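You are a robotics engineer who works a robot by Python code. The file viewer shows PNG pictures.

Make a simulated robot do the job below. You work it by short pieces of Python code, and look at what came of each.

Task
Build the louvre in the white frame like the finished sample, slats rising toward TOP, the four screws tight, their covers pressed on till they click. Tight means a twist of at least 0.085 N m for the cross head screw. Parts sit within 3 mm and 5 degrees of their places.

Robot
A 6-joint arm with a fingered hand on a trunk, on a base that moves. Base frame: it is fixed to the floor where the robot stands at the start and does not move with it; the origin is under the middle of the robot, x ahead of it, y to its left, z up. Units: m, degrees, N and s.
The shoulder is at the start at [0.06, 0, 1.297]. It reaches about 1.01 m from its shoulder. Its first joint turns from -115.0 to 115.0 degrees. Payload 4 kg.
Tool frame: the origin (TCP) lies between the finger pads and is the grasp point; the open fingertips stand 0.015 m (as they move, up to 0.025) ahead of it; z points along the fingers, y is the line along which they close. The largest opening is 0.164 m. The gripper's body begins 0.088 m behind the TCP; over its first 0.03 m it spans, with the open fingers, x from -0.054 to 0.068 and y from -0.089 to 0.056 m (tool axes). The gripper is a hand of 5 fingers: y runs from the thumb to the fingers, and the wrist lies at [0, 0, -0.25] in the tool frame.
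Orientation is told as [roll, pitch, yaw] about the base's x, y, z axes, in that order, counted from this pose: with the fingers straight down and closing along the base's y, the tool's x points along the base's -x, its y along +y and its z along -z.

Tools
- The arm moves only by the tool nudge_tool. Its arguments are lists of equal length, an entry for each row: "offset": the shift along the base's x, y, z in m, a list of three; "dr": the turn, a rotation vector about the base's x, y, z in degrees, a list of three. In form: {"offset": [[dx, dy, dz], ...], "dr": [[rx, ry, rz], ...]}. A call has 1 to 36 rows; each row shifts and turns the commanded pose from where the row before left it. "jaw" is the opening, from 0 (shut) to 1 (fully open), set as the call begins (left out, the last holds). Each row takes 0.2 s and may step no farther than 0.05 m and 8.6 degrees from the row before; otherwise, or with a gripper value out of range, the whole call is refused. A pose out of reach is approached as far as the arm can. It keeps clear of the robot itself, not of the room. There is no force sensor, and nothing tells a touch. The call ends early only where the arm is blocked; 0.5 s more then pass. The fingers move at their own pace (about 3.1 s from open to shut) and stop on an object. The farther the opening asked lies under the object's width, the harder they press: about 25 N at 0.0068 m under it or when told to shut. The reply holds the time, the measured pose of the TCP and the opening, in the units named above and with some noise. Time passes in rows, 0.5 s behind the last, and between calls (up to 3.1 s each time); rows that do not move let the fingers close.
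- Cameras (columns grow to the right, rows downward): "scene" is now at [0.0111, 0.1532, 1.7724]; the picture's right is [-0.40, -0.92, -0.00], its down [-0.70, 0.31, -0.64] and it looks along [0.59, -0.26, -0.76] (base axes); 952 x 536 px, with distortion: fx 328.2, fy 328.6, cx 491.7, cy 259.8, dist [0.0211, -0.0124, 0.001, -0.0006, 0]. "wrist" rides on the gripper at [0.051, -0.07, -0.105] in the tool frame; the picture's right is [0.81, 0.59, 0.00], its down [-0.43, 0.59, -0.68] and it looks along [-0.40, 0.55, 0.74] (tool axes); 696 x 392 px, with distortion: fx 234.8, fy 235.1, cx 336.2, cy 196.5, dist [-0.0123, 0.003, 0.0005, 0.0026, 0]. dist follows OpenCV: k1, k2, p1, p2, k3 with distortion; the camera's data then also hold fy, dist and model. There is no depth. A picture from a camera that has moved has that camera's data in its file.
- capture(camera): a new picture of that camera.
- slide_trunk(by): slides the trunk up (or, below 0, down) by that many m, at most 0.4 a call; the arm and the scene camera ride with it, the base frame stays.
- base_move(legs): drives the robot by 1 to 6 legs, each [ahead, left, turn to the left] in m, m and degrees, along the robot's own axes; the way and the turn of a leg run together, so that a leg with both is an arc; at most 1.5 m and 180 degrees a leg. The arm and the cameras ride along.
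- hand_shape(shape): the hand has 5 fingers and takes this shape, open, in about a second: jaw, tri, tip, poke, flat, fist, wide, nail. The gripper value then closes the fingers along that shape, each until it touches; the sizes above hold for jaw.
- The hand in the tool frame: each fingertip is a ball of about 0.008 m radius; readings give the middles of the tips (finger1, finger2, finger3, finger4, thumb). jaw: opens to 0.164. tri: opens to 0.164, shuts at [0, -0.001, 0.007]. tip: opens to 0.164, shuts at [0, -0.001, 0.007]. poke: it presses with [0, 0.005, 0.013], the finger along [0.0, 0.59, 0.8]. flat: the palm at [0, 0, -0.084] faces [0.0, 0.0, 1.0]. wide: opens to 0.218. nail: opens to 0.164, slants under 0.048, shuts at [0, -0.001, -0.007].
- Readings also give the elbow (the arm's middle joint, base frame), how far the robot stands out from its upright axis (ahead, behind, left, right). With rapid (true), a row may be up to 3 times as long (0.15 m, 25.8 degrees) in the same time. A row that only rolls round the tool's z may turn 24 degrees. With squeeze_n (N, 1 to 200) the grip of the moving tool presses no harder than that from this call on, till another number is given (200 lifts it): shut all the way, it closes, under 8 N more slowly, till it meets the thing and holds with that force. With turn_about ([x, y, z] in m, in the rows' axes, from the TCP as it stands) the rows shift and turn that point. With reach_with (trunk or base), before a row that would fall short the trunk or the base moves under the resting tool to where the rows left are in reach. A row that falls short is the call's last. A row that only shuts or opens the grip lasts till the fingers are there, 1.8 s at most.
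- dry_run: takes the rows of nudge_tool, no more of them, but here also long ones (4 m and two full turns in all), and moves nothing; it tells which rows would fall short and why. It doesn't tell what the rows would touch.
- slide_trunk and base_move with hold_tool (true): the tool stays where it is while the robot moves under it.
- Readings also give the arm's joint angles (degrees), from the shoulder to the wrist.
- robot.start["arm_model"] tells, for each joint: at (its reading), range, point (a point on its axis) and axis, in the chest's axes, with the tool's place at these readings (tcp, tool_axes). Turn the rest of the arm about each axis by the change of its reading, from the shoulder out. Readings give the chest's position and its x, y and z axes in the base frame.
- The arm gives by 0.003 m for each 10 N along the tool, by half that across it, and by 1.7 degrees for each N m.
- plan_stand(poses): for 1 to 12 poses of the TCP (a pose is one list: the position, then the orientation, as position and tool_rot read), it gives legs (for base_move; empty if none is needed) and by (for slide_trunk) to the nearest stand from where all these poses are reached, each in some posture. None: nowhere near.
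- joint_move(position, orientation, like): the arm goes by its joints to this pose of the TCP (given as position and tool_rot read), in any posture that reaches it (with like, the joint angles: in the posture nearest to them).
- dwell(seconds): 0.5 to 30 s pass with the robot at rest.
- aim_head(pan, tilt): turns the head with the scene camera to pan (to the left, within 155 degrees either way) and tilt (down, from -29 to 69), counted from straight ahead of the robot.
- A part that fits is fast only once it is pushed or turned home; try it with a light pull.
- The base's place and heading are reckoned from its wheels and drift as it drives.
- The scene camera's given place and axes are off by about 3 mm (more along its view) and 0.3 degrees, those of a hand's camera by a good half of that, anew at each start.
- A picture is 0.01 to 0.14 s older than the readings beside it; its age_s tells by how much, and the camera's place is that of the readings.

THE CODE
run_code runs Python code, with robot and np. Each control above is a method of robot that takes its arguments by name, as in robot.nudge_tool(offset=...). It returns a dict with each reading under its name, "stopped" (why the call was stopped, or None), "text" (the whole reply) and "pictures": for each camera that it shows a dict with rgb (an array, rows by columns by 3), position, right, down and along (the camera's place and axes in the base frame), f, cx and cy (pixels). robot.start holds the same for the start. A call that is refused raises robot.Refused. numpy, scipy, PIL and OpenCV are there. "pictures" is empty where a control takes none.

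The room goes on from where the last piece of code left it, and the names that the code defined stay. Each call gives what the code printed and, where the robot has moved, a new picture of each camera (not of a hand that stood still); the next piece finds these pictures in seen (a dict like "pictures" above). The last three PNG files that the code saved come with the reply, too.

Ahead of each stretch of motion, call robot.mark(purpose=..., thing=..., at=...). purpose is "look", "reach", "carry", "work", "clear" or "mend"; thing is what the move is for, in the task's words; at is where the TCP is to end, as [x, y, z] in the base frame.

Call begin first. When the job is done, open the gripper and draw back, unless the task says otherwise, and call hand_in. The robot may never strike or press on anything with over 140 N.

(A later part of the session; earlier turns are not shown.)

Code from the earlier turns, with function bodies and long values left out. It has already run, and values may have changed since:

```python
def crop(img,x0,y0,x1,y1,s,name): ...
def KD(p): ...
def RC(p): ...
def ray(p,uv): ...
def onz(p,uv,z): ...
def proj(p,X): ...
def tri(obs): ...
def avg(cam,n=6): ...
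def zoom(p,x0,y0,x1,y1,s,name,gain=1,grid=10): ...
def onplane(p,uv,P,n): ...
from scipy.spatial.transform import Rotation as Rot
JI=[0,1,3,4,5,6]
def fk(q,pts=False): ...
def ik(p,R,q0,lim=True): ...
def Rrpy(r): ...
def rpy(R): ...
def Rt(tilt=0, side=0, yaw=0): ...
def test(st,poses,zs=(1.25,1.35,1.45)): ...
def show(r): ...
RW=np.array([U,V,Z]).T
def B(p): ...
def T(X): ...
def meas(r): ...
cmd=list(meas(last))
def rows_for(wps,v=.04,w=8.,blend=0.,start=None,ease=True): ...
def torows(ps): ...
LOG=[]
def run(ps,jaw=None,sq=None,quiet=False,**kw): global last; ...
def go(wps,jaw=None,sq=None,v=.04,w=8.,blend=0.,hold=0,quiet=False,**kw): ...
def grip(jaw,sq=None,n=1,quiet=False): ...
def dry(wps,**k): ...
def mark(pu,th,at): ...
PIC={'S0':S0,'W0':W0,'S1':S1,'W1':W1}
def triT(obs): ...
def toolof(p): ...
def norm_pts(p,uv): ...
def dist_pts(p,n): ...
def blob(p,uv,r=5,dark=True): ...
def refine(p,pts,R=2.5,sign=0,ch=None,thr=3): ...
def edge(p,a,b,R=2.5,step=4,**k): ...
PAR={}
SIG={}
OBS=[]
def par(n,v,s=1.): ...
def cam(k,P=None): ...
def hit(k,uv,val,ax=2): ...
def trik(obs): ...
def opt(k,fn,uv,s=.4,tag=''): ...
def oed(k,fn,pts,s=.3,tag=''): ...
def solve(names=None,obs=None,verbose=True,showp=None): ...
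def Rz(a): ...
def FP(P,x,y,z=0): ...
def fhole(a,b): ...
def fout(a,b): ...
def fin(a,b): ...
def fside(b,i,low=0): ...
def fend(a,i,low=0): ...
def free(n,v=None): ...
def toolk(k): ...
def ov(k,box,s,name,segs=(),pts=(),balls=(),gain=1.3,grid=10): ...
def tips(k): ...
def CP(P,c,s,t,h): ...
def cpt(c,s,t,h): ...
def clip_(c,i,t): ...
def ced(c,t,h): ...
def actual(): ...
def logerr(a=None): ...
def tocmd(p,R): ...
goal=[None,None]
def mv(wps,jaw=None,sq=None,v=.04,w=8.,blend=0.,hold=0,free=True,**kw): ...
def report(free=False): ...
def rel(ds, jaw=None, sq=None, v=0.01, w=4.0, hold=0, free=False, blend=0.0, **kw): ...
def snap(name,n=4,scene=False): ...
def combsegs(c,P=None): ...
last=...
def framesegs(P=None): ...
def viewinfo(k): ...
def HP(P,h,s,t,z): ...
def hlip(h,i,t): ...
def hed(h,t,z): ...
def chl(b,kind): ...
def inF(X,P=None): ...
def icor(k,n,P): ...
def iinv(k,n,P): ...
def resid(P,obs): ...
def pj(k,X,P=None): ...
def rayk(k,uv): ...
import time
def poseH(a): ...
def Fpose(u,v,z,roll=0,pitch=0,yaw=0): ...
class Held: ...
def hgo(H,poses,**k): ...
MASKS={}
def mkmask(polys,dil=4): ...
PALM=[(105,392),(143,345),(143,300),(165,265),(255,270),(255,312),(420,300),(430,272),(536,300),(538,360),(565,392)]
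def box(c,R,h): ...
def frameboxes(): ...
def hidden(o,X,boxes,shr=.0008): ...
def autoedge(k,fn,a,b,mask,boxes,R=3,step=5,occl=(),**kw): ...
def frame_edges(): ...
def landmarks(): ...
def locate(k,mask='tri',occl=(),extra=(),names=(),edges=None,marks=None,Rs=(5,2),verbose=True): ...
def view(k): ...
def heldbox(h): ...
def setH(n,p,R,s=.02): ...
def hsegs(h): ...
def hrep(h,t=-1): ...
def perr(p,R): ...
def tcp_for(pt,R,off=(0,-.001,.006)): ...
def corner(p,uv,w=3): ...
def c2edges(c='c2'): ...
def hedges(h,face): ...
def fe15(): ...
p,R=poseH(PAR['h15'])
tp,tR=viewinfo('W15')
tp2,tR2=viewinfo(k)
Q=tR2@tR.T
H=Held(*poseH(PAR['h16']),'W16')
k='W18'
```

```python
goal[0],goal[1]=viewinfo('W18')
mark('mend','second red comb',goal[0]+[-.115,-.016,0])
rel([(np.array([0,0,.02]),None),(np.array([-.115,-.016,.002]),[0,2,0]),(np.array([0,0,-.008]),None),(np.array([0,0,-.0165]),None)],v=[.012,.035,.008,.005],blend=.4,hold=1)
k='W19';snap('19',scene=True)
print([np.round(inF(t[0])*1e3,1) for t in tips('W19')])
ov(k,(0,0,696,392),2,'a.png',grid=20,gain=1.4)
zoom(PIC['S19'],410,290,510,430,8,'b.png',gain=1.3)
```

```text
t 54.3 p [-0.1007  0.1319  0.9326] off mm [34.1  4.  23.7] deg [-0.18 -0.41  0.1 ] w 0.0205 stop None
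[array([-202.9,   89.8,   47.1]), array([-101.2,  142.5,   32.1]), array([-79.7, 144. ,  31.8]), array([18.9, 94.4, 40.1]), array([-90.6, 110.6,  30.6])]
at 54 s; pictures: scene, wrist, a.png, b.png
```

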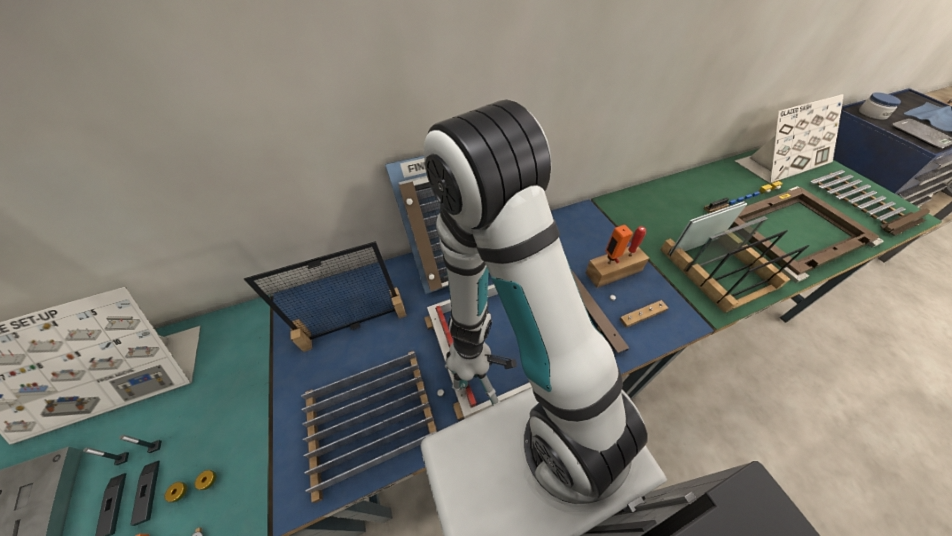

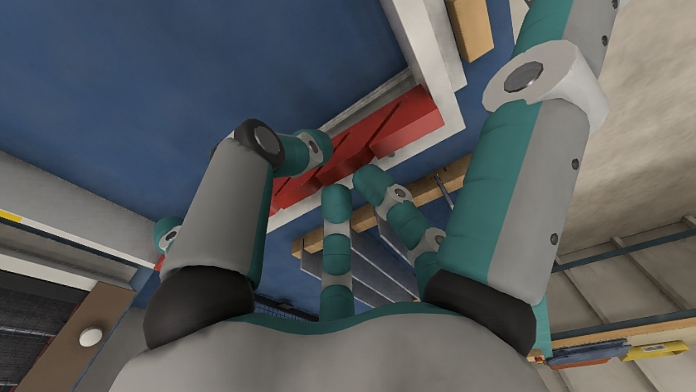

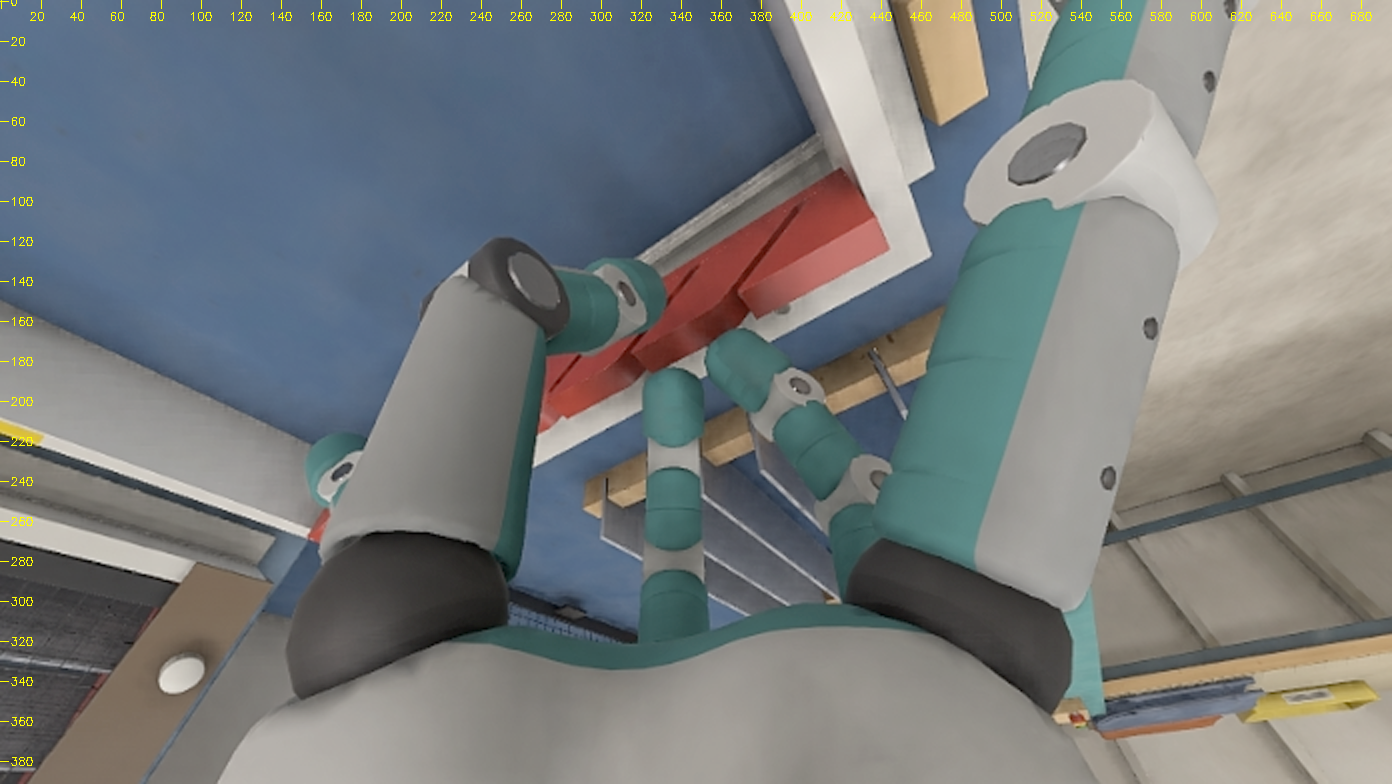

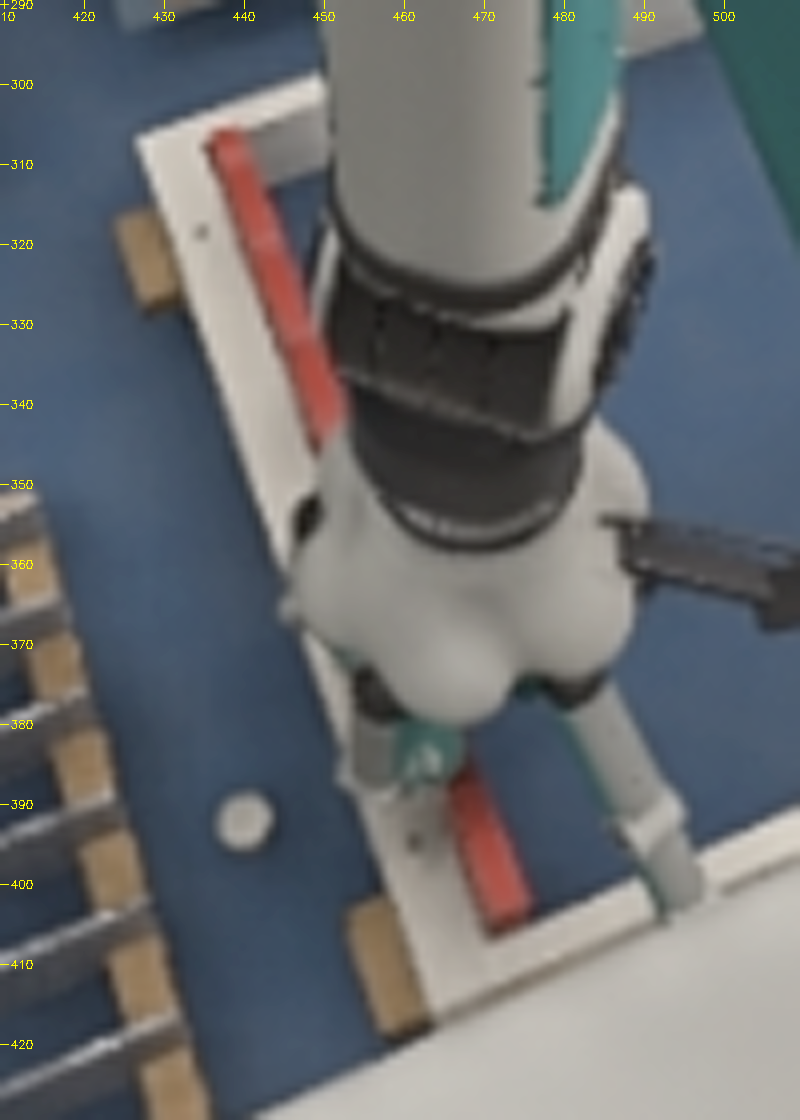

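```python
print(last['text']);print([k for k in last])
print(cmd[0],meas(last)[0])
print(robot.dry_run(offset=[(RW@[-.034,-.004,0]).tolist(),[0,0,-.02]],dr=[[0,0,0]]*2)['text'])
print(robot.dry_run(offset=[(RW@[0,-.004,-.01]).tolist(),[0,0,-.015]],dr=[[0,0,0]]*2)['text'])
```

```text
clock: 54.3
position: [0.5809, -0.162, 0.9319]
tool_rot: [4.7, 0.9, -5.7]
gripper_width: 0.0205
shape: tri
fingertips: [[0.1128, -0.0372, -0.0107], [0.0104, 0.0134, 0.0067], [-0.0111, 0.0147, 0.0068], [-0.1092, -0.0348, -0.0069], [0.0, -0.0186, 0.0055]]
joint angles: [-13.6, 29.9, 0.0, 146.7, 56.7, 5.6, -132.6]
elbow: [0.5219, -0.1926, 1.5837]
out of reach, approached as far as the arm can: row 5 (row 5: joint 3 at its end (1 is at the shoulder); short by 0.005 m and 0.0 degrees)
joints allow a turn about the tool's z of: [310.0, -40.0]
trunk travel left (down, up): [-0.825, 0.165]
robot x, y, heading: [0.2541, -0.2138, -5.5]
stands out: [0.445, 0.347, 0.31, 0.319]
chest position: [0.2542, -0.2158, 1.2971]
chest axes: [[0.9957, -0.0925, -0.0012], [0.0925, 0.9957, -0.0012], [0.0013, 0.0011, 1.0]]
head pan, tilt: [-23.6, 49.9]
['stopped', 'text', 'clock', 'position', 'tool_rot', 'gripper_width', 'shape', 'fingertips', 'joint angles', 'elbow', 'out of reach, approached as far as the arm can', "joints allow a turn about the tool's z of", 'trunk travel left (down, up)', 'robot x, y, heading', 'stands out', 'chest position', 'chest axes', 'head pan, tilt', 'pictures']
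[-0.1343  0.126   0.9069] [-0.1024  0.1317  0.9319]
would fall short: row 1 (row 1: joint 3 at its end (1 is at the shoulder); short by 0.034 m and 0.0 degrees; the last pose is in reach with the trunk moved by 0.05 m; with reach_with the robot looks for a place from which the rows are in reach)
fingertips at the last pose, as now bent (base frame): [[0.43, -0.189, 0.921], [0.537, -0.147, 0.907], [0.559, -0.148, 0.906], [0.651, -0.208, 0.914], [0.544, -0.18, 0.904]]
every row is in reach
fingertips at the last pose, as now bent (base frame): [[0.464, -0.192, 0.916], [0.57, -0.15, 0.902], [0.592, -0.151, 0.901], [0.685, -0.212, 0.909], [0.578, -0.183, 0.899]]
at 54 s; pictures: scene, wrist
```

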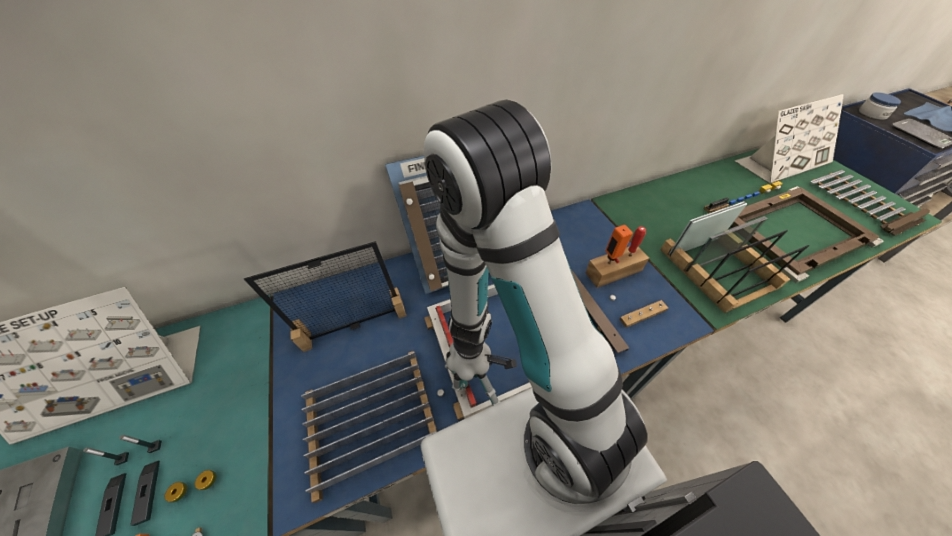

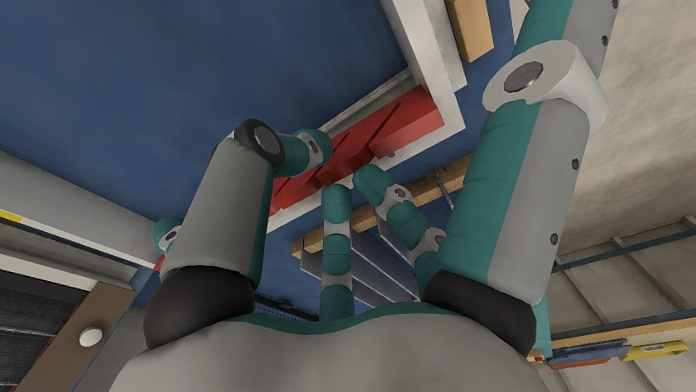

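```python
def short(r): return [k+': '+str(r[k]) for k in r if 'reach' in k or 'short' in k or 'block' in k]
def resync():
    p,R=meas(last);p2,R2=actual();p=(p+p2)/2;goal[0],goal[1]=p,R;cmd[0],cmd[1]=tocmd(p,R)
def run(ps,jaw=None,sq=None,quiet=False,**kw):
    global last
    for i in range(0,len(ps),36):
        ch=ps[i:i+36];off,dr=torows(ch);a=dict(offset=off,dr=dr,**kw)
        if jaw is not None: a['jaw']=float(jaw)
        if sq is not None: a['squeeze_n']=sq
        last=robot.nudge_tool(**a);cmd[0],cmd[1]=ch[-1][0].copy(),ch[-1][1].copy()
        p,R=meas(last);LOG.append((cmd[0].copy(),cmd[1].copy(),last))
        if not quiet: print('t',last['clock'],'p',p,'err mm',np.round((p-cmd[0])*1000,1),'deg',np.round(Rot.from_matrix(R@cmd[1].T).as_rotvec(degrees=True),2),'w',last['gripper_width'])
        if last['stopped'] or short(last):
            print(last['text']);resync();raise RuntimeError('call ended early')
    return last
resync()
rel([(np.array([.002,-.003,-.007]),None),(np.array([0,0,-.0155]),None)],v=[.007,.005],hold=1)
k='W20';snap('20',scene=True)
print([np.round(inF(t[0])*1e3,1) for t in tips(k)],last['joint angles'])
ov(k,(200,0,520,260),4,'a.png',grid=20,gain=1.4)
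zoom(PIC['S20'],410,290,510,430,8,'b.png',gain=1.3)
```

```text
t 55.9 p [-0.1002  0.1295  0.9099] off mm [-0.7  0.7  0.2] deg [-0.11  0.14  0.2 ] w 0.0205 stop None
[array([-202.4,   87.3,   24.6]), array([-100.8,  140.1,    9.5]), array([-79.3, 141.7,   9.1]), array([19.5, 92.2, 17. ]), array([-90.1, 108.2,   7.9])] [-13.0, 35.0, 0.0, 144.9, 91.0, 4.7, -167.8]
at 56 s; pictures: scene, wrist, a.png, b.png
```

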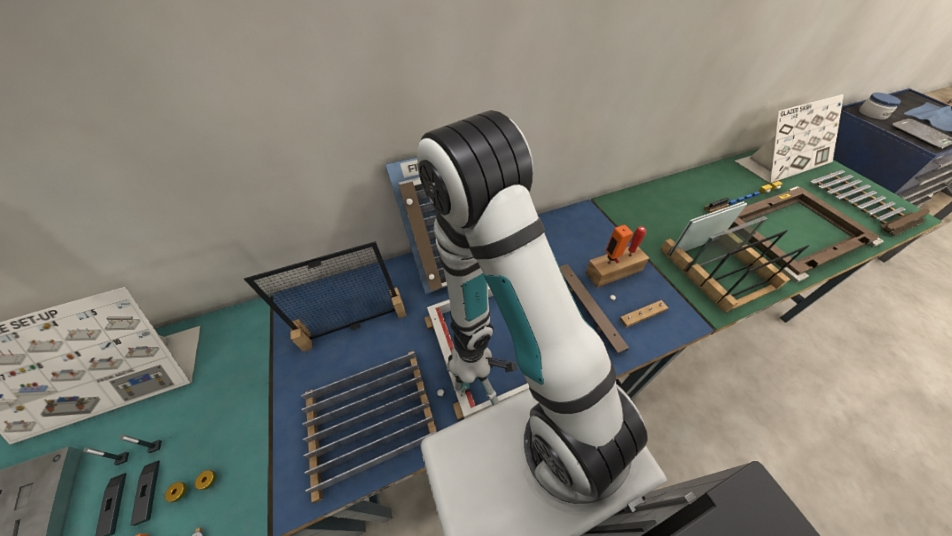

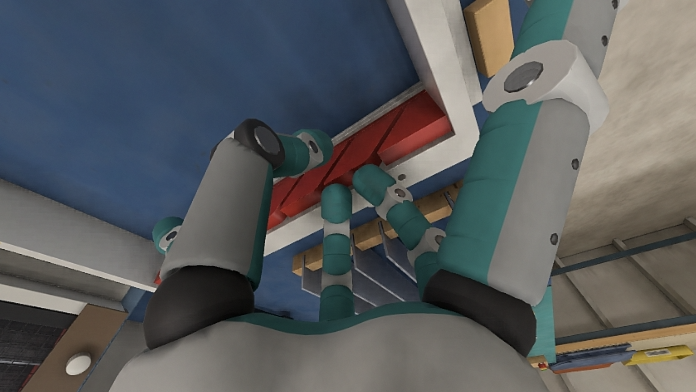

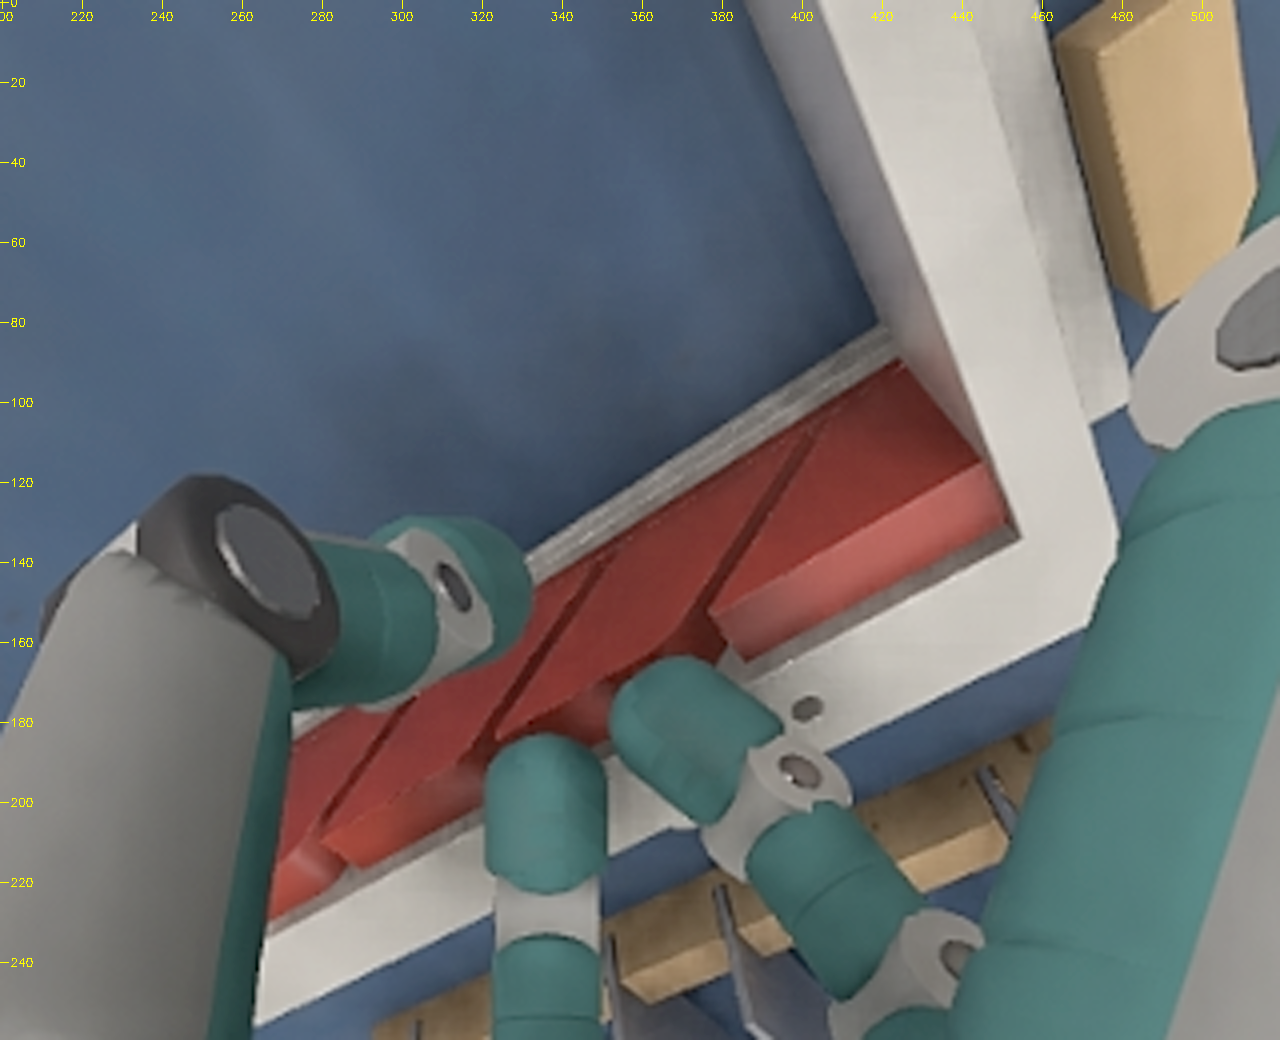

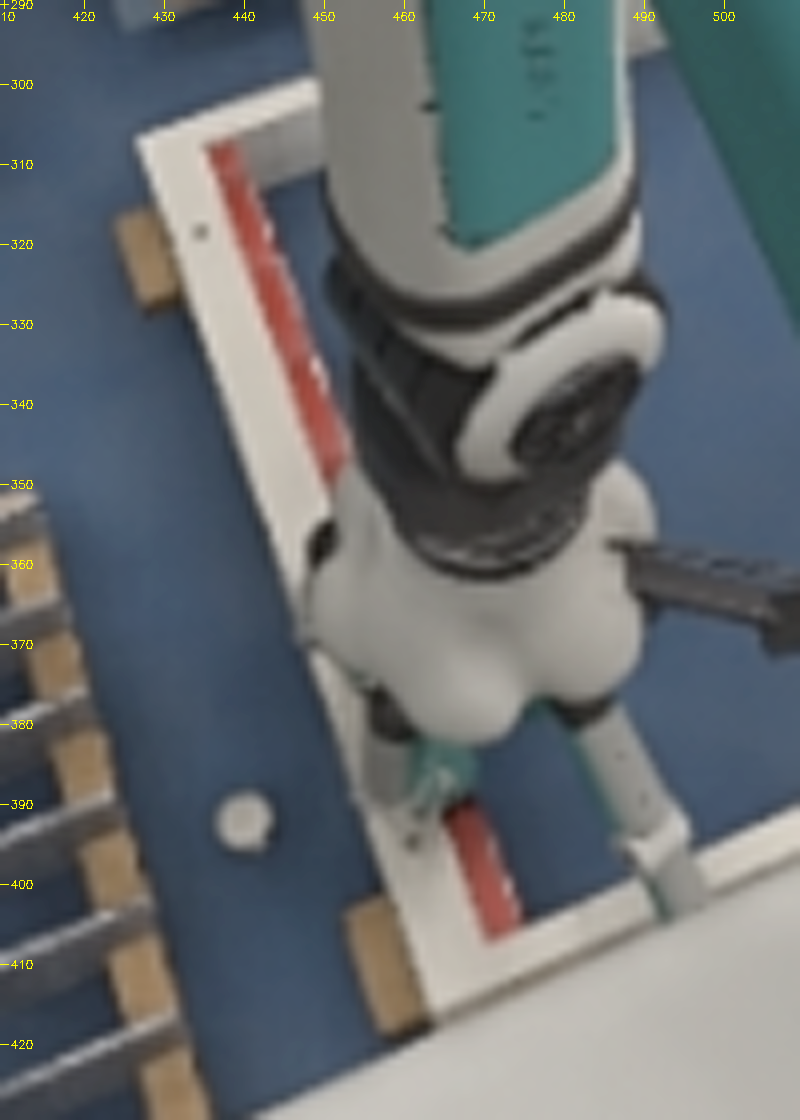

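```python
k='W20';setH('hL',*Fpose(0,141.8,-44.4))
MASKS['tri20']=MASKS['tri18']|mkmask([[(520,0),(620,0),(610,115),(590,150),(545,310),(500,110),(480,95)],[(150,250),(155,218),(185,212)]])
locate(k,'tri20',occl=lambda:[heldbox('hL')],Rs=(5,2),verbose=False)
locate(k,'tri20',occl=lambda:[heldbox('hL')],extra=lambda:[e for e in hedges('hL',-1)() if e[3]!='foot'],names=['hL'],Rs=(3,2,1.5));hrep('hL',1)
ov(k,(120,60,470,310),4,'a.png',segs=hsegs('hL'),grid=20,gain=1.4)
zoom(PIC['W20'],130,255,190,305,14,'b.png',gain=1.5,grid=5)
zoom(PIC['W16'],540,80,696,320,5,'c.png',gain=1.6)
```

```text
vW20 [-0.8 -0.9 -0.7  1.2  1.9 -0.9] +- [0.4 0.3 0.4 1.6 1.6 1.2]
hL [-10.  144.2 851.8   1.    1.2  -6.1] +- [ 0.8  0.7  0.4 14.2 12.4  9.9]
W20 @top -0.2/0.5
used [('@eo-1', 18), ('@ei-1', 27), ('@so1', 16), ('@si1', 22), ('@eo1', 29), ('@ei1', 30), ('@top', 9), ('@top', 9), ('@lip', 3), ('@top', 4), ('@top', 5), ('@lip', 3)]
tool [-0.1005  0.1283  0.9097] vs cmd [-0.9 -0.1  0.9] [-0.24  0.21  0.42] vs read [-0.3 -0.3  0.3]
[array([-157.4,  147.6,  -43.1]), array([-157.3,  147.5,   -4. ])]
[array([157.4, 147.7, -43.4]), array([157.4, 147.7,  -4.4])]
at 56 s; pictures: a.png, b.png, c.png
```

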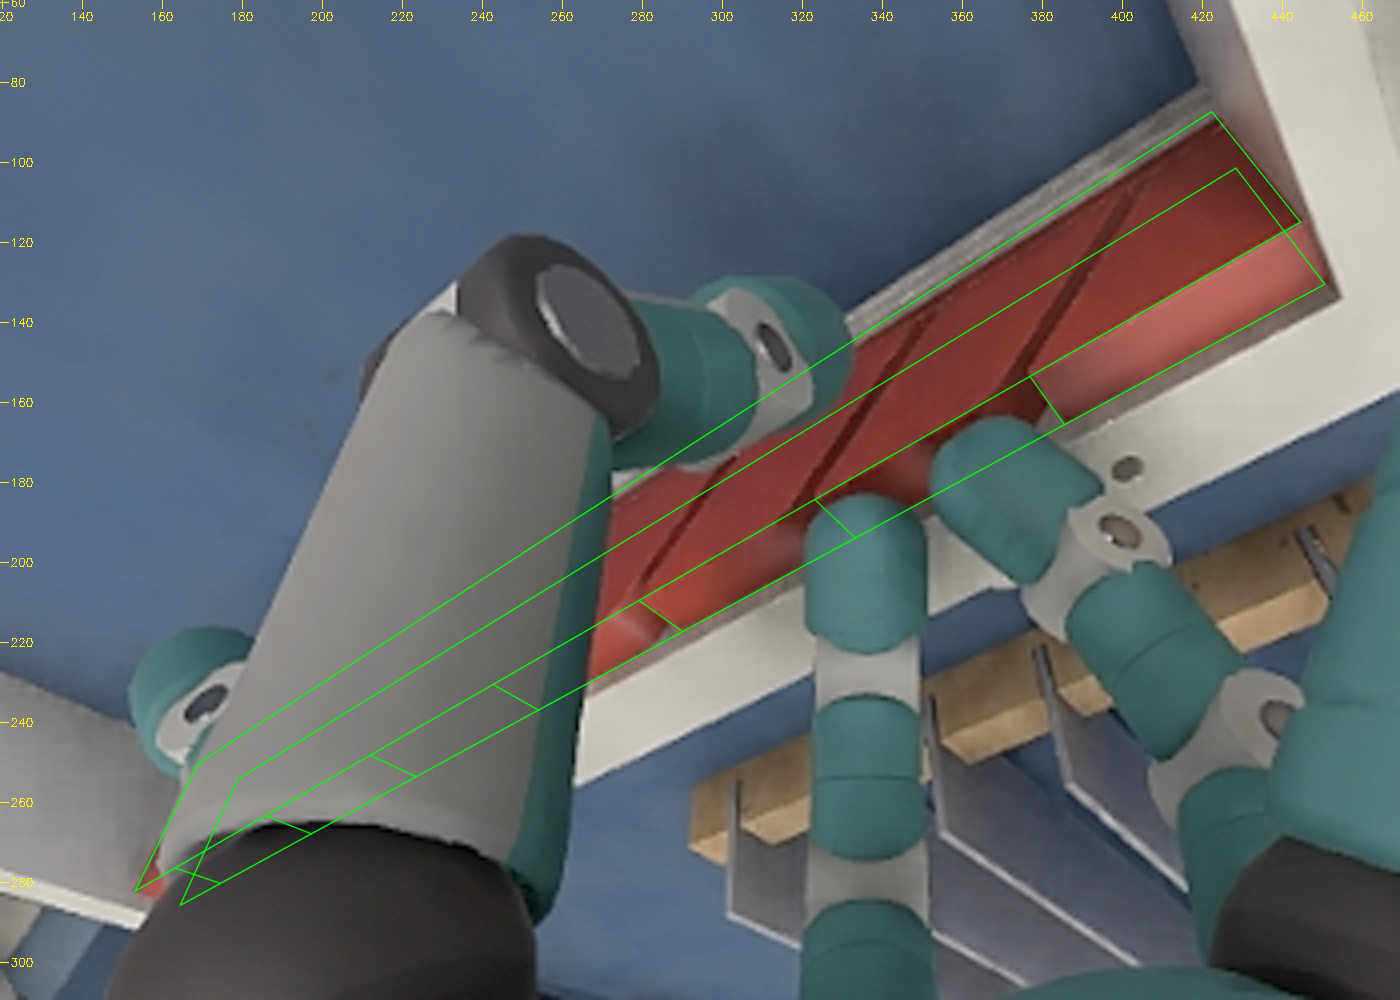

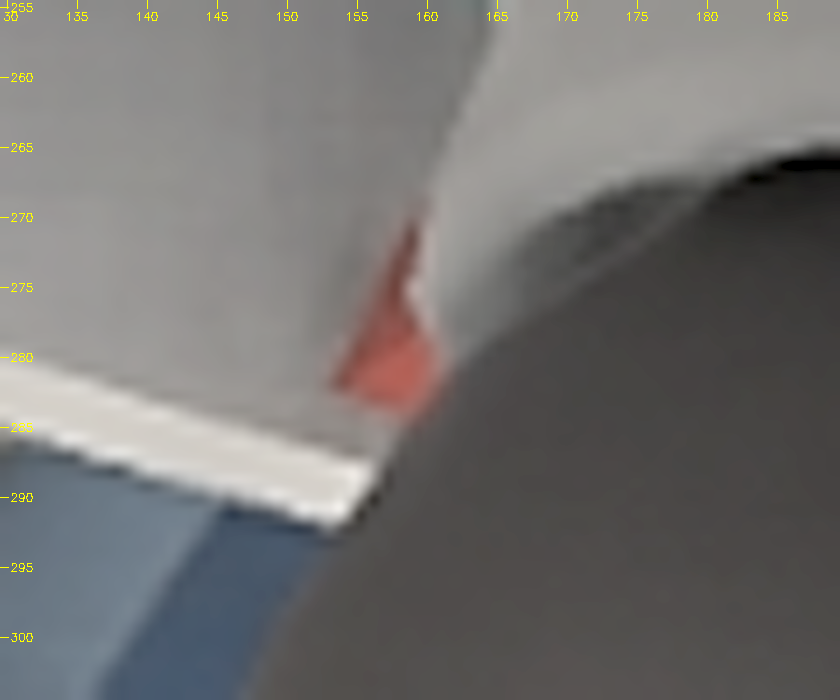

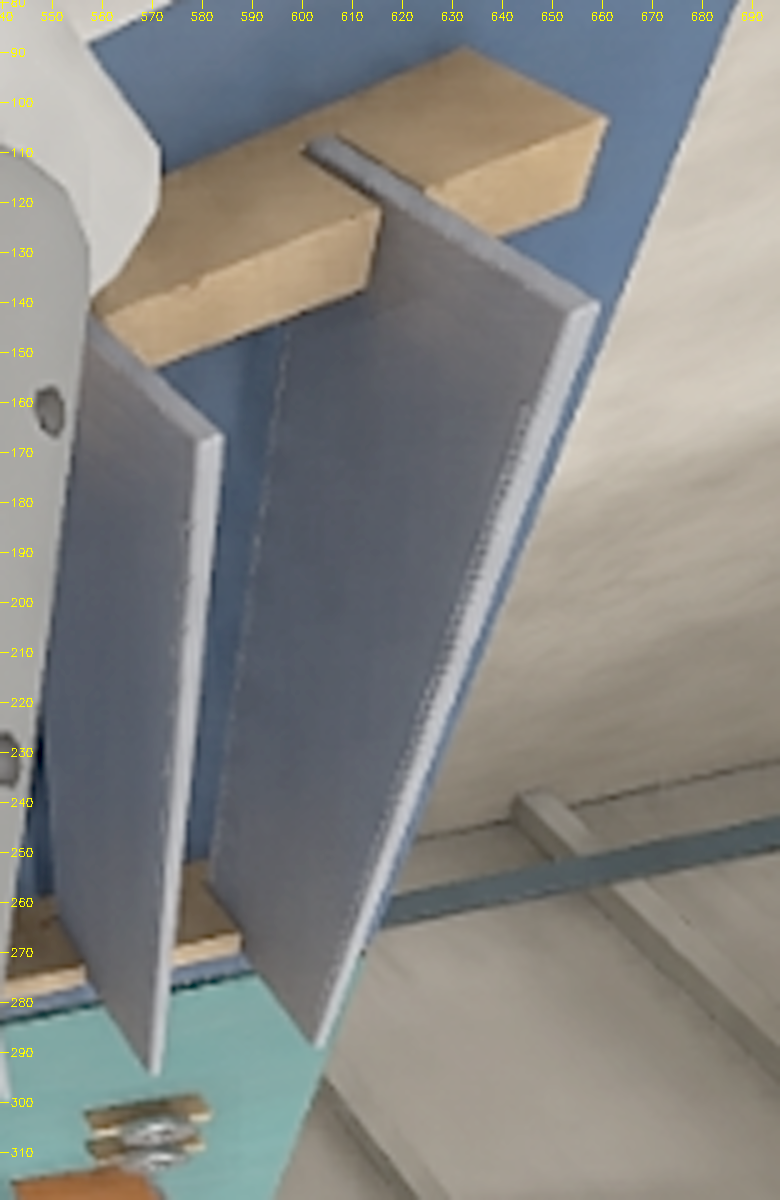

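```python
k='W13'
print(trik([('W16',(657,140.3)),('W15',(612.5,124.5))]),trik([('W16',(603,289)),('W15',(600.5,284))]),hit('W16',(605,108),.852))
print(hit('W4',(197,51),.893),hit('W4',(235.6,91.3),.893),hit('W5c',(52.5,145),.893),hit('W5c',(113,180),.893))
par('sd',[.147,.0015,.042,.893],.01)  # half length, half thickness, width, top z
par('rk',[-.008],.02)
for i in range(7): par('sl%d'%i,[-.190+i*.0367,.395,0],np.array([.01,.01,.02]))
def SP(P,i,t,l,h):   # t across (+u), l along (+v), h down from the top edge
    a=P['sl%d'%i];d=P['sd'];return np.array([a[0],a[1],d[3]])+Rz(P['rk'][0])@np.array([t*d[1]-h*d[2]*a[2],l*d[0],-h*d[2]])
def slatsegs(i):
    S=[]
    for t in(-1,1):
        for h in(0,1): S.append((SP(PAR,i,t,-1,h),SP(PAR,i,t,1,h)))
        for l in(-1,1): S.append((SP(PAR,i,t,l,0),SP(PAR,i,t,l,1)))
    return S
zoom(PIC['W15'],540,80,696,320,5,'a.png',gain=1.6)
zoom(PIC['W5c'],20,0,280,200,5,'b.png',gain=1.6)
zoom(PIC['W4'],170,0,440,140,5,'c.png',gain=1.6)
```

```text
(array([-0.1845,  0.248 ,  0.895 ]), [0.6, 0.6]) (array([-0.1781,  0.5235,  0.9004]), [0.2, 0.2]) [-0.1866  0.2505  0.852 ]
[-0.0406  0.2448  0.893 ] [-0.0041  0.2447  0.893 ] [-0.0053  0.2412  0.893 ] [0.0317 0.2406 0.893 ]
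at 56 s; pictures: a.png, b.png, c.png
```

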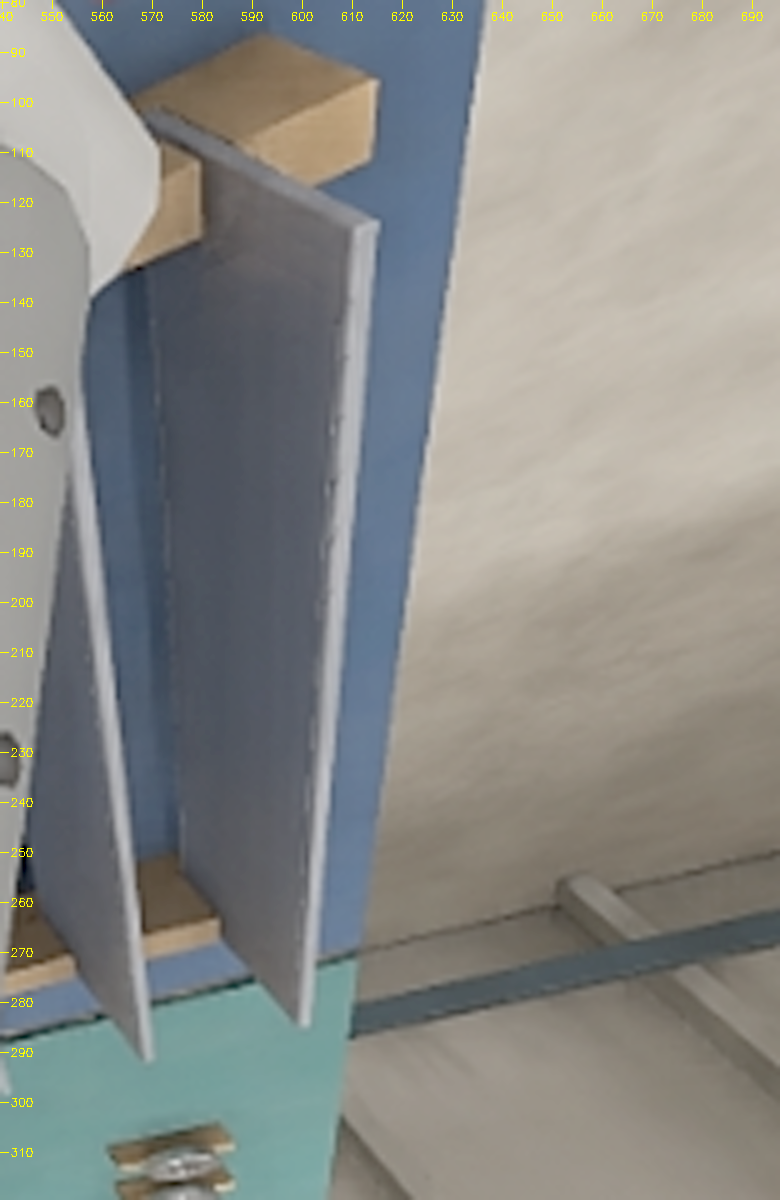

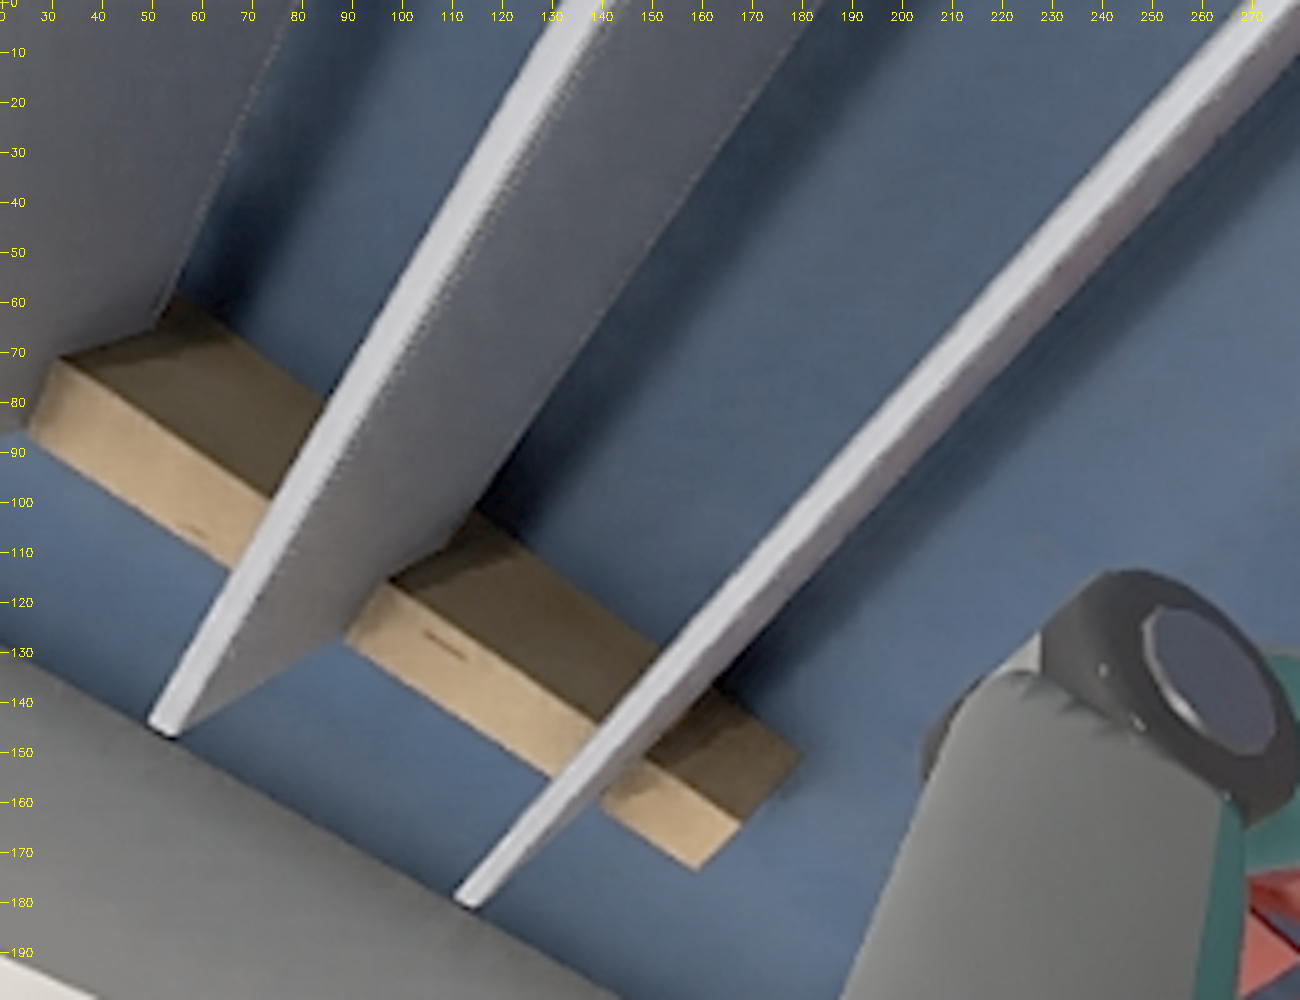

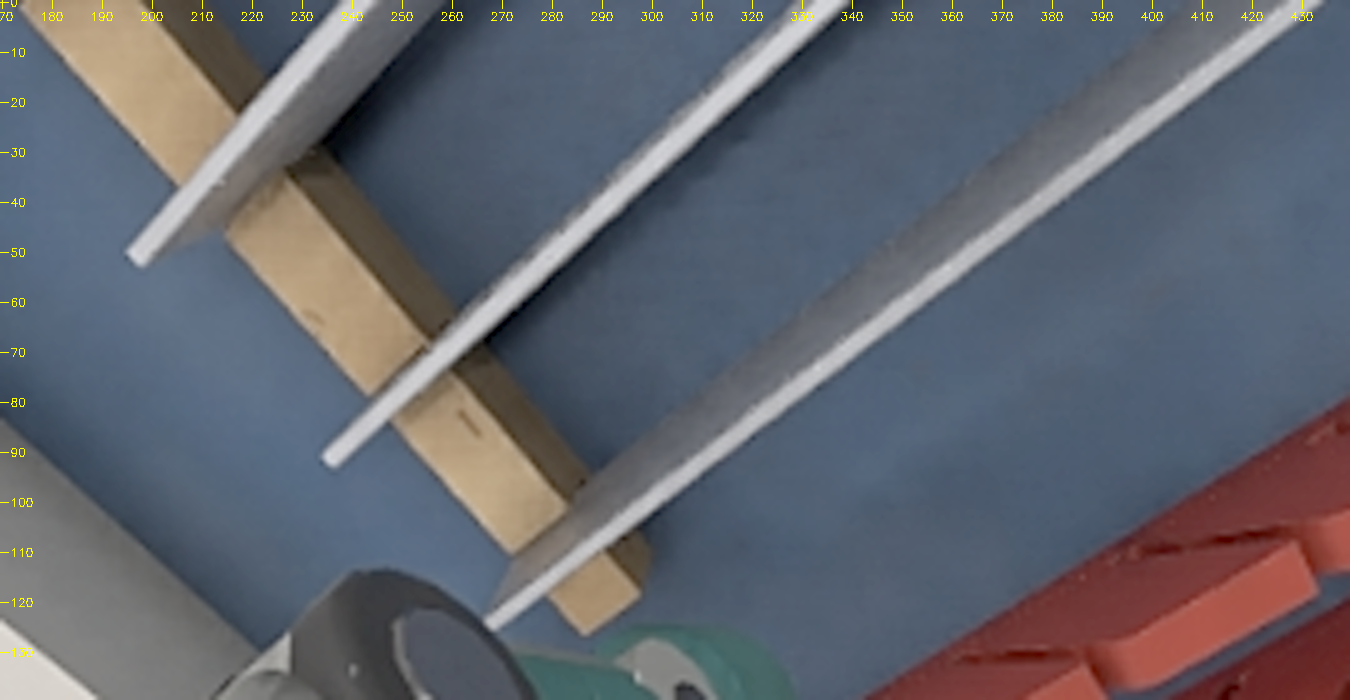

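```python
def spt(i,t,l,h): return lambda P:SP(P,i,t,l,h)
def sed(i,t,h): return lambda P:(SP(P,i,t,-1,h),SP(P,i,t,1,h))
n0=len(OBS)
for k,i,t,l,h,uv in [('W16',0,1,-1,0,(654.2,141.6)),('W16',0,-1,-1,0,(659.6,139.8)),('W16',0,0,1,0,(603,289.2)),('W16',0,0,-1,1,(604.3,107.3)),('W16',1,1,-1,0,(578.6,167.6)),('W16',1,-1,-1,0,(584.2,166)),('W16',1,0,1,0,(570.4,294.3)),
  ('W15',0,1,-1,0,(610,125.6)),('W15',0,-1,-1,0,(615,123.6)),('W15',0,0,1,0,(600.4,284.8)),('W15',1,0,1,0,(569.2,291.8)),('W15',0,0,-1,1,(571.5,101.8)),
  ('W5c',5,-1,-1,0,(49,144)),('W5c',5,1,-1,0,(54.5,147.3)),('W5c',6,-1,-1,0,(110.2,179)),('W5c',6,1,-1,0,(115,181.5)),
  ('W4',4,-1,-1,0,(194.6,50)),('W4',4,1,-1,0,(197.8,53.2)),('W4',5,-1,-1,0,(233.7,90.6)),('W4',5,1,-1,0,(236.4,93.4)),('W20',6,0,-1,0,(301.5,288)),('W20',5,0,-1,0,(354.5,267.7)),('W20',4,0,-1,0,(386.3,256))]:
    opt(k,spt(i,t,l,h),uv,.5,'sl%d'%i)
for i,uv in enumerate([(304.3,490.7),(303.3,472.7),(302.5,455.5),(301.7,439.3),(301.2,424.2),(300.5,409.8),(300,395.8)]): opt('S1',spt(i,0,1,0),uv,.5,'sl%d'%i)
for i,uv in [(1,(431.5,416.7)),(2,(427.7,402.7)),(3,(424,389)),(4,(420.3,376.3)),(5,(417,364)),(6,(413.7,352.3))]: opt('S1',spt(i,0,-1,0),uv,.5,'sl%d'%i)
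for k,i,t,h,a,b in [('W5c',5,-1,0,(52,139),(130,4)),('W5c',6,-1,0,(114,174),(262,6)),('W5c',5,1,1,(118,97),(180,6)),('W4',6,1,0,(272,123),(428,5)),('W4',6,-1,1,(290,95),(402,4)),('W4',4,-1,0,(198,46),(234,4)),('W16',0,-1,0,(658,145),(606,285)),('W15',0,-1,0,(614.5,128),(602,280)),('W15',0,1,1,(569.5,140),(575.5,248)),('W16',0,1,1,(597,146),(582,248))]:
    oed(k,sed(i,t,h),edge(PIC[k],a,b,R=2),.3,'sl%d'%i)
names=['sd','rk']+['sl%d'%i for i in range(7)]
solve(names,OBS[n0:])
print('caps',trik([('W2',(378.3,245.4)),('W1',(254.7,262.7)),('S1',(522.5,246.5)),('W0',(95.5,240))]),trik([('W3',(597,209.5)),('W4',(302,296)),('S1',(430.3,276.5)),('W15',(127,297.5))]),trik([('S0',(470.5,135.5)),('S1',(408.3,201.2))]),trik([('S0',(554.5,121.7)),('S1',(511.3,174.8))]))
```

```text
sd [146.8   1.4  41.2 896.2] +- [0.2 0.1 0.5 0.2]
rk [-6.9] +- [0.6]
sl0 [-182.4  393.1   -1. ] +- [0.2 0.4 7.1]
sl1 [-146.8  392.6    0. ] +- [ 0.2  0.5 20. ]
sl2 [-112.6  391.9    0. ] +- [ 0.9  0.9 20. ]
sl3 [-76.4 391.6   0. ] +- [ 0.9  0.9 20. ]
sl4 [-39.1 392.4   0. ] +- [ 0.1  0.4 20. ]
sl5 [ -3.2 392.1  -6.4] +- [0.1 0.4 4.1]
sl6 [ 32.8 391.8   1.3] +- [0.1 0.4 4.5]
W16 sl0 [-1.8  0.6] | W16 sl0 [-1.2  0.6] | W15 sl0 [ 0.7 -0.9] | W15 sl0 [ 1.  -1.1] | W15 sl1 [0.9 0.1] | W15 sl0 [-1.4 -0.4] | W20 sl6 [-0.6 -0.3] | W20 sl5 [-28.3  10.5] | W20 sl4 [-31.8  11.6] | S1 sl1 [-0.6 -0.6] | S1 sl4 [-0.9 -0.4] | S1 sl5 [-0.9 -0.2] | S1 sl6 [-0.9 -0.1] | W16 sl0 -0.7/0.1 | W15 sl0 0.9/0.4 | W15 sl0 0.8/0.4 | W16 sl0 -0.4/0.6
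caps (array([ 0.2213, -0.1884,  0.9531]), [0.6, 0.8, 0.4, 0.2]) (array([0.2222, 0.13  , 0.9535]), [0.3, 0.5, 0.2, 0.4]) (array([0.3371, 0.1287, 1.164 ]), [0.5, 0.5]) (array([ 0.33  , -0.1879,  1.1666]), [0.4, 0.4])
at 56 s; pictures: none, as the robot has not moved
```

```python
OBS[:]=[o for o in OBS if not(o[1]=='W20' and o[5] in('sl5','sl4'))]
opt('W20',spt(4,0,-1,0),(354.5,267.7),.5,'sl4');opt('W20',spt(3,0,-1,0),(386.3,256),.5,'sl3')
t0=time.time()
solve(names+['vW15','vW16','vW20','vW4','vW5c'],[o for o in OBS if o[5].startswith('sl') or o[1] in('W15','W16','W20','W4','W5c')],showp=names);print(time.time()-t0)
def sim(wps,q0=None,start=None,pr=True,**k):
    ps=rows_for(wps,start=start,**k);q=np.array(q0 if q0 is not None else last['joint angles'],float)
    Rc=np.array(last['chest axes']).T;pc=np.array(last['chest position']);Q=[q];E=[]
    for p,R in ps:
        q,e=ik(Rc.T@(B(p)-pc),Rc.T@RW@R,q);Q.append(q);E.append(e)
    Q=np.array(Q)
    if pr: print('rows',len(ps),'maxerr %.1f'%max(E),'min',np.round(Q.min(0)[JI]),'max',np.round(Q.max(0)[JI]),'step',np.round(np.abs(np.diff(Q,axis=0)).max(0)[JI]),'end',np.round(Q[-1][JI]))
    return Q[-1],ps[-1]
YW=np.degrees(PAR['F'][3])
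def slat_grasp(i,depth=.008,tilt=0):
    R=Rt(tilt,0,np.degrees(PAR['rk'][0]));return tcp_for(SP(PAR,i,0,0,0)-[0,0,depth],R,(0,-.0012,.0062)),R
pg,Rg=slat_grasp(0)
p0=goal[0]
wp=[(p0+[.012,0,.02],goal[1]),((-.07,.17,.955),Rt(2,0,70)),((-.13,.33,.965),Rt(0,0,15)),(pg+[0,-.01,.045],Rg),(pg+[0,0,.022],Rg)]
q,st=sim(wp,v=[.02,.035,.04,.03,.012],blend=.7)
q,st=sim([(pg,Rg)],q,st)
sim([(pg+[0,0,.03],Rg),(pg+[.003,-.005,.06],Rg),((-.12,.22,.965),Rt(30,0,YW)),((-.085,.02,.94),Rt(45,0,YW)),((-.087,.002,.926),None)],q,st,v=.04,blend=.7);
for i,al in [(3,45),(4,40),(5,30),(6,18)]:
    pp=FP(PAR,-.112+.042*i,0,-.0046)+.055*np.array([np.sin(np.radians(al)),0,np.cos(np.radians(al))])
    sim([(pp,Rt(al,0,YW))],[0,40,0,90,0,60,0],(np.array([0,0,.95]),Rt(30)))
```

```text
sd [146.8   1.4  41.7 896.2] +- [0.2 0.1 0.4 0.2]
rk [-6.6] +- [0.7]
sl0 [-182.7  393.3    3.9] +- [0.2 0.4 6.2]
sl1 [-146.7  392.6    0. ] +- [ 0.2  0.5 20. ]
sl2 [-112.6  391.9    0. ] +- [ 0.9  0.9 20. ]
sl3 [-75.4 392.5   0. ] +- [ 0.5  0.7 20. ]
sl4 [-39.2 392.3   0. ] +- [ 0.2  0.3 20. ]
sl5 [ -3.3 392.   -4.6] +- [0.1 0.4 4. ]
sl6 [ 32.7 391.7   0.1] +- [0.1 0.4 4.8]
W4 c1lipf [0.2 0.8] | W4 m [-0.6  0.3] | W4 n [ 0.8 -0.5] | W4 c1t2 -0.6/1.3 | W5c c1lip [0.3 1.2] | W5c c1lip [0.2 0.8] | W5c c2lip [0.8 0.4] | W15 lip [0.2 1. ] | W15 lip [-0.2  1.2] | W15 @chb -0.5/0.1 | W16 @chb -0.5/0.2 | W16 @cho 0.5/0.1 | W16 @lip -0.0/0.5 | W20 @top -0.2/0.5 | W16 sl0 [-1.   0.7] | W15 sl0 [ 0.3 -0.6] | W15 sl0 [-2.  -0.2] | S1 sl1 [-0.6 -0.6] | S1 sl3 [-0.9 -0.2] | S1 sl4 [-0.8 -0.3] | S1 sl5 [-0.9 -0.2] | S1 sl6 [-0.9 -0.1] | W16 sl0 0.0/0.6
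5.507806062698364
rows 17 maxerr 0.0 min [ -62.   27.  127.   -5.    5. -168.] max [-12.  39. 145.  91.  18.  63.] step [ 4.  3.  2. 33.  3. 38.] end [-62.  39. 127.   0.  15.  63.]
rows 1 maxerr 0.0 min [-62.  39. 125.   0.  12.  63.] max [-62.  42. 127.   0.  15.  63.] step [0. 4. 1. 0. 2. 0.] end [-62.  42. 125.   0.  12.  63.]
rows 13 maxerr 0.0 min [-62.  31. 111.  -4.  12.  -2.] max [  6.  53. 131.  21.  62.  63.] step [ 8.  6.  3. 10.  7. 16.] end [  6.  53. 111.  -4.  61.  -2.]
rows 2 maxerr 0.0 min [ 0. 40. 85. -3. 60. -3.] max [ 5. 63. 97.  0. 78.  0.] step [ 5. 14. 13.  3. 11.  3.] end [ 5. 63. 85. -3. 78. -2.]
rows 4 maxerr 0.0 min [ 0. 40. 80. -3. 59. -3.] max [  6.  63. 104.   0.  77.   0.] step [ 6.  9. 14.  3.  7.  3.] end [ 5. 63. 80. -3. 77. -3.]
rows 4 maxerr 0.0 min [ 0. 40. 83. -3. 57. -3.] max [  6.  59. 105.   0.  68.   0.] step [ 6.  8. 15.  3.  4.  3.] end [ 5. 59. 83. -2. 68. -3.]
rows 5 maxerr 0.0 min [ 0. 40. 88. -3. 56. -3.] max [  6.  54. 106.   0.  60.   0.] step [ 6.  7. 16.  3.  4.  3.] end [ 5. 54. 88. -1. 56. -3.]
at 56 s; pictures: none, as the robot has not moved
```

```python
mark('reach','slat 1',pg)
wp=[(p0+[.02,.005,.035],Rt(3,0,78)),((-.07,.19,.96),Rt(2,0,58)),((-.135,.33,.965),Rt(0,0,15)),(pg+[0,-.008,.045],Rg),(pg+[0,0,.022],Rg)]
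sim(wp,v=[.011,.03,.04,.03,.012],blend=.7)
mv(wp,v=[.011,.03,.04,.03,.012],blend=.7,hold=2,jaw=.085)
k='W21';snap('21')
ov(k,(0,0,696,392),2,'a.png',segs=sum([slatsegs(i) for i in range(7)],[])+framesegs(),grid=20,gain=1.4)
print(last['fingertips'])
```

```text
rows 18 maxerr 0.0 min [ -62.   27.  127.  -11.    4. -168.] max [-13.  39. 145.  91.  17.  63.] step [ 4.  2.  2. 47.  3. 52.] end [-62.  39. 127.   0.  15.  63.]
clock: 56.8
position: [0.5873, -0.1645, 0.917]
tool_rot: [3.2, 0.3, -8.1]
gripper_width: 0.0156
shape: tri
fingertips: [[0.1115, -0.0355, -0.0097], [0.0069, 0.0075, 0.0028], [-0.0059, 0.0071, 0.0034], [-0.108, -0.0345, -0.0057], [0.0002, -0.0076, 0.002]]
joint angles: [-14.3, 33.4, 0.0, 145.1, 76.7, 3.3, -149.7]
elbow: [0.5351, -0.1862, 1.5705]
out of reach, approached as far as the arm can: row 2 (row 2: joint 3 at its end (1 is at the shoulder); short by 0.009 m and 3.0 degrees)
joints allow a turn about the tool's z of: [320.0, -40.0]
trunk travel left (down, up): [-0.825, 0.165]
robot x, y, heading: [0.2541, -0.2138, -5.5]
stands out: [0.447, 0.347, 0.31, 0.319]
chest position: [0.2541, -0.2157, 1.2971]
chest axes: [[0.9957, -0.0925, -0.0011], [0.0925, 0.9957, -0.0012], [0.0012, 0.0011, 1.0]]
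head pan, tilt: [-23.6, 49.9]
Traceback (most recent call last):
  File "code53", line 5, in <module>
    mv(wp,v=[.011,.03,.04,.03,.012],blend=.7,hold=2,jaw=.085)
    ~~^^^^^^^^^^^^^^^^^^^^^^^^^^^^^^^^^^^^^^^^^^^^^^^^^^^^^^^
  File "code19", line 22, in mv
    go(W,jaw,sq,v,w,blend,hold,quiet=True,**kw);goal[0],goal[1]=np.array(wps[-1][0],float),R
    ~~^^^^^^^^^^^^^^^^^^^^^^^^^^^^^^^^^^^^^^^^^
  File "code10", line 46, in go
    return run(ps,jaw,sq,quiet,**kw)
  File "code48", line 15, in run
    print(last['text']);resync();raise RuntimeError('call ended early')
                                 ^^^^^^^^^^^^^^^^^^^^^^^^^^^^^^^^^^^^^^
RuntimeError: call ended early
at 57 s; pictures: scene, wrist
```

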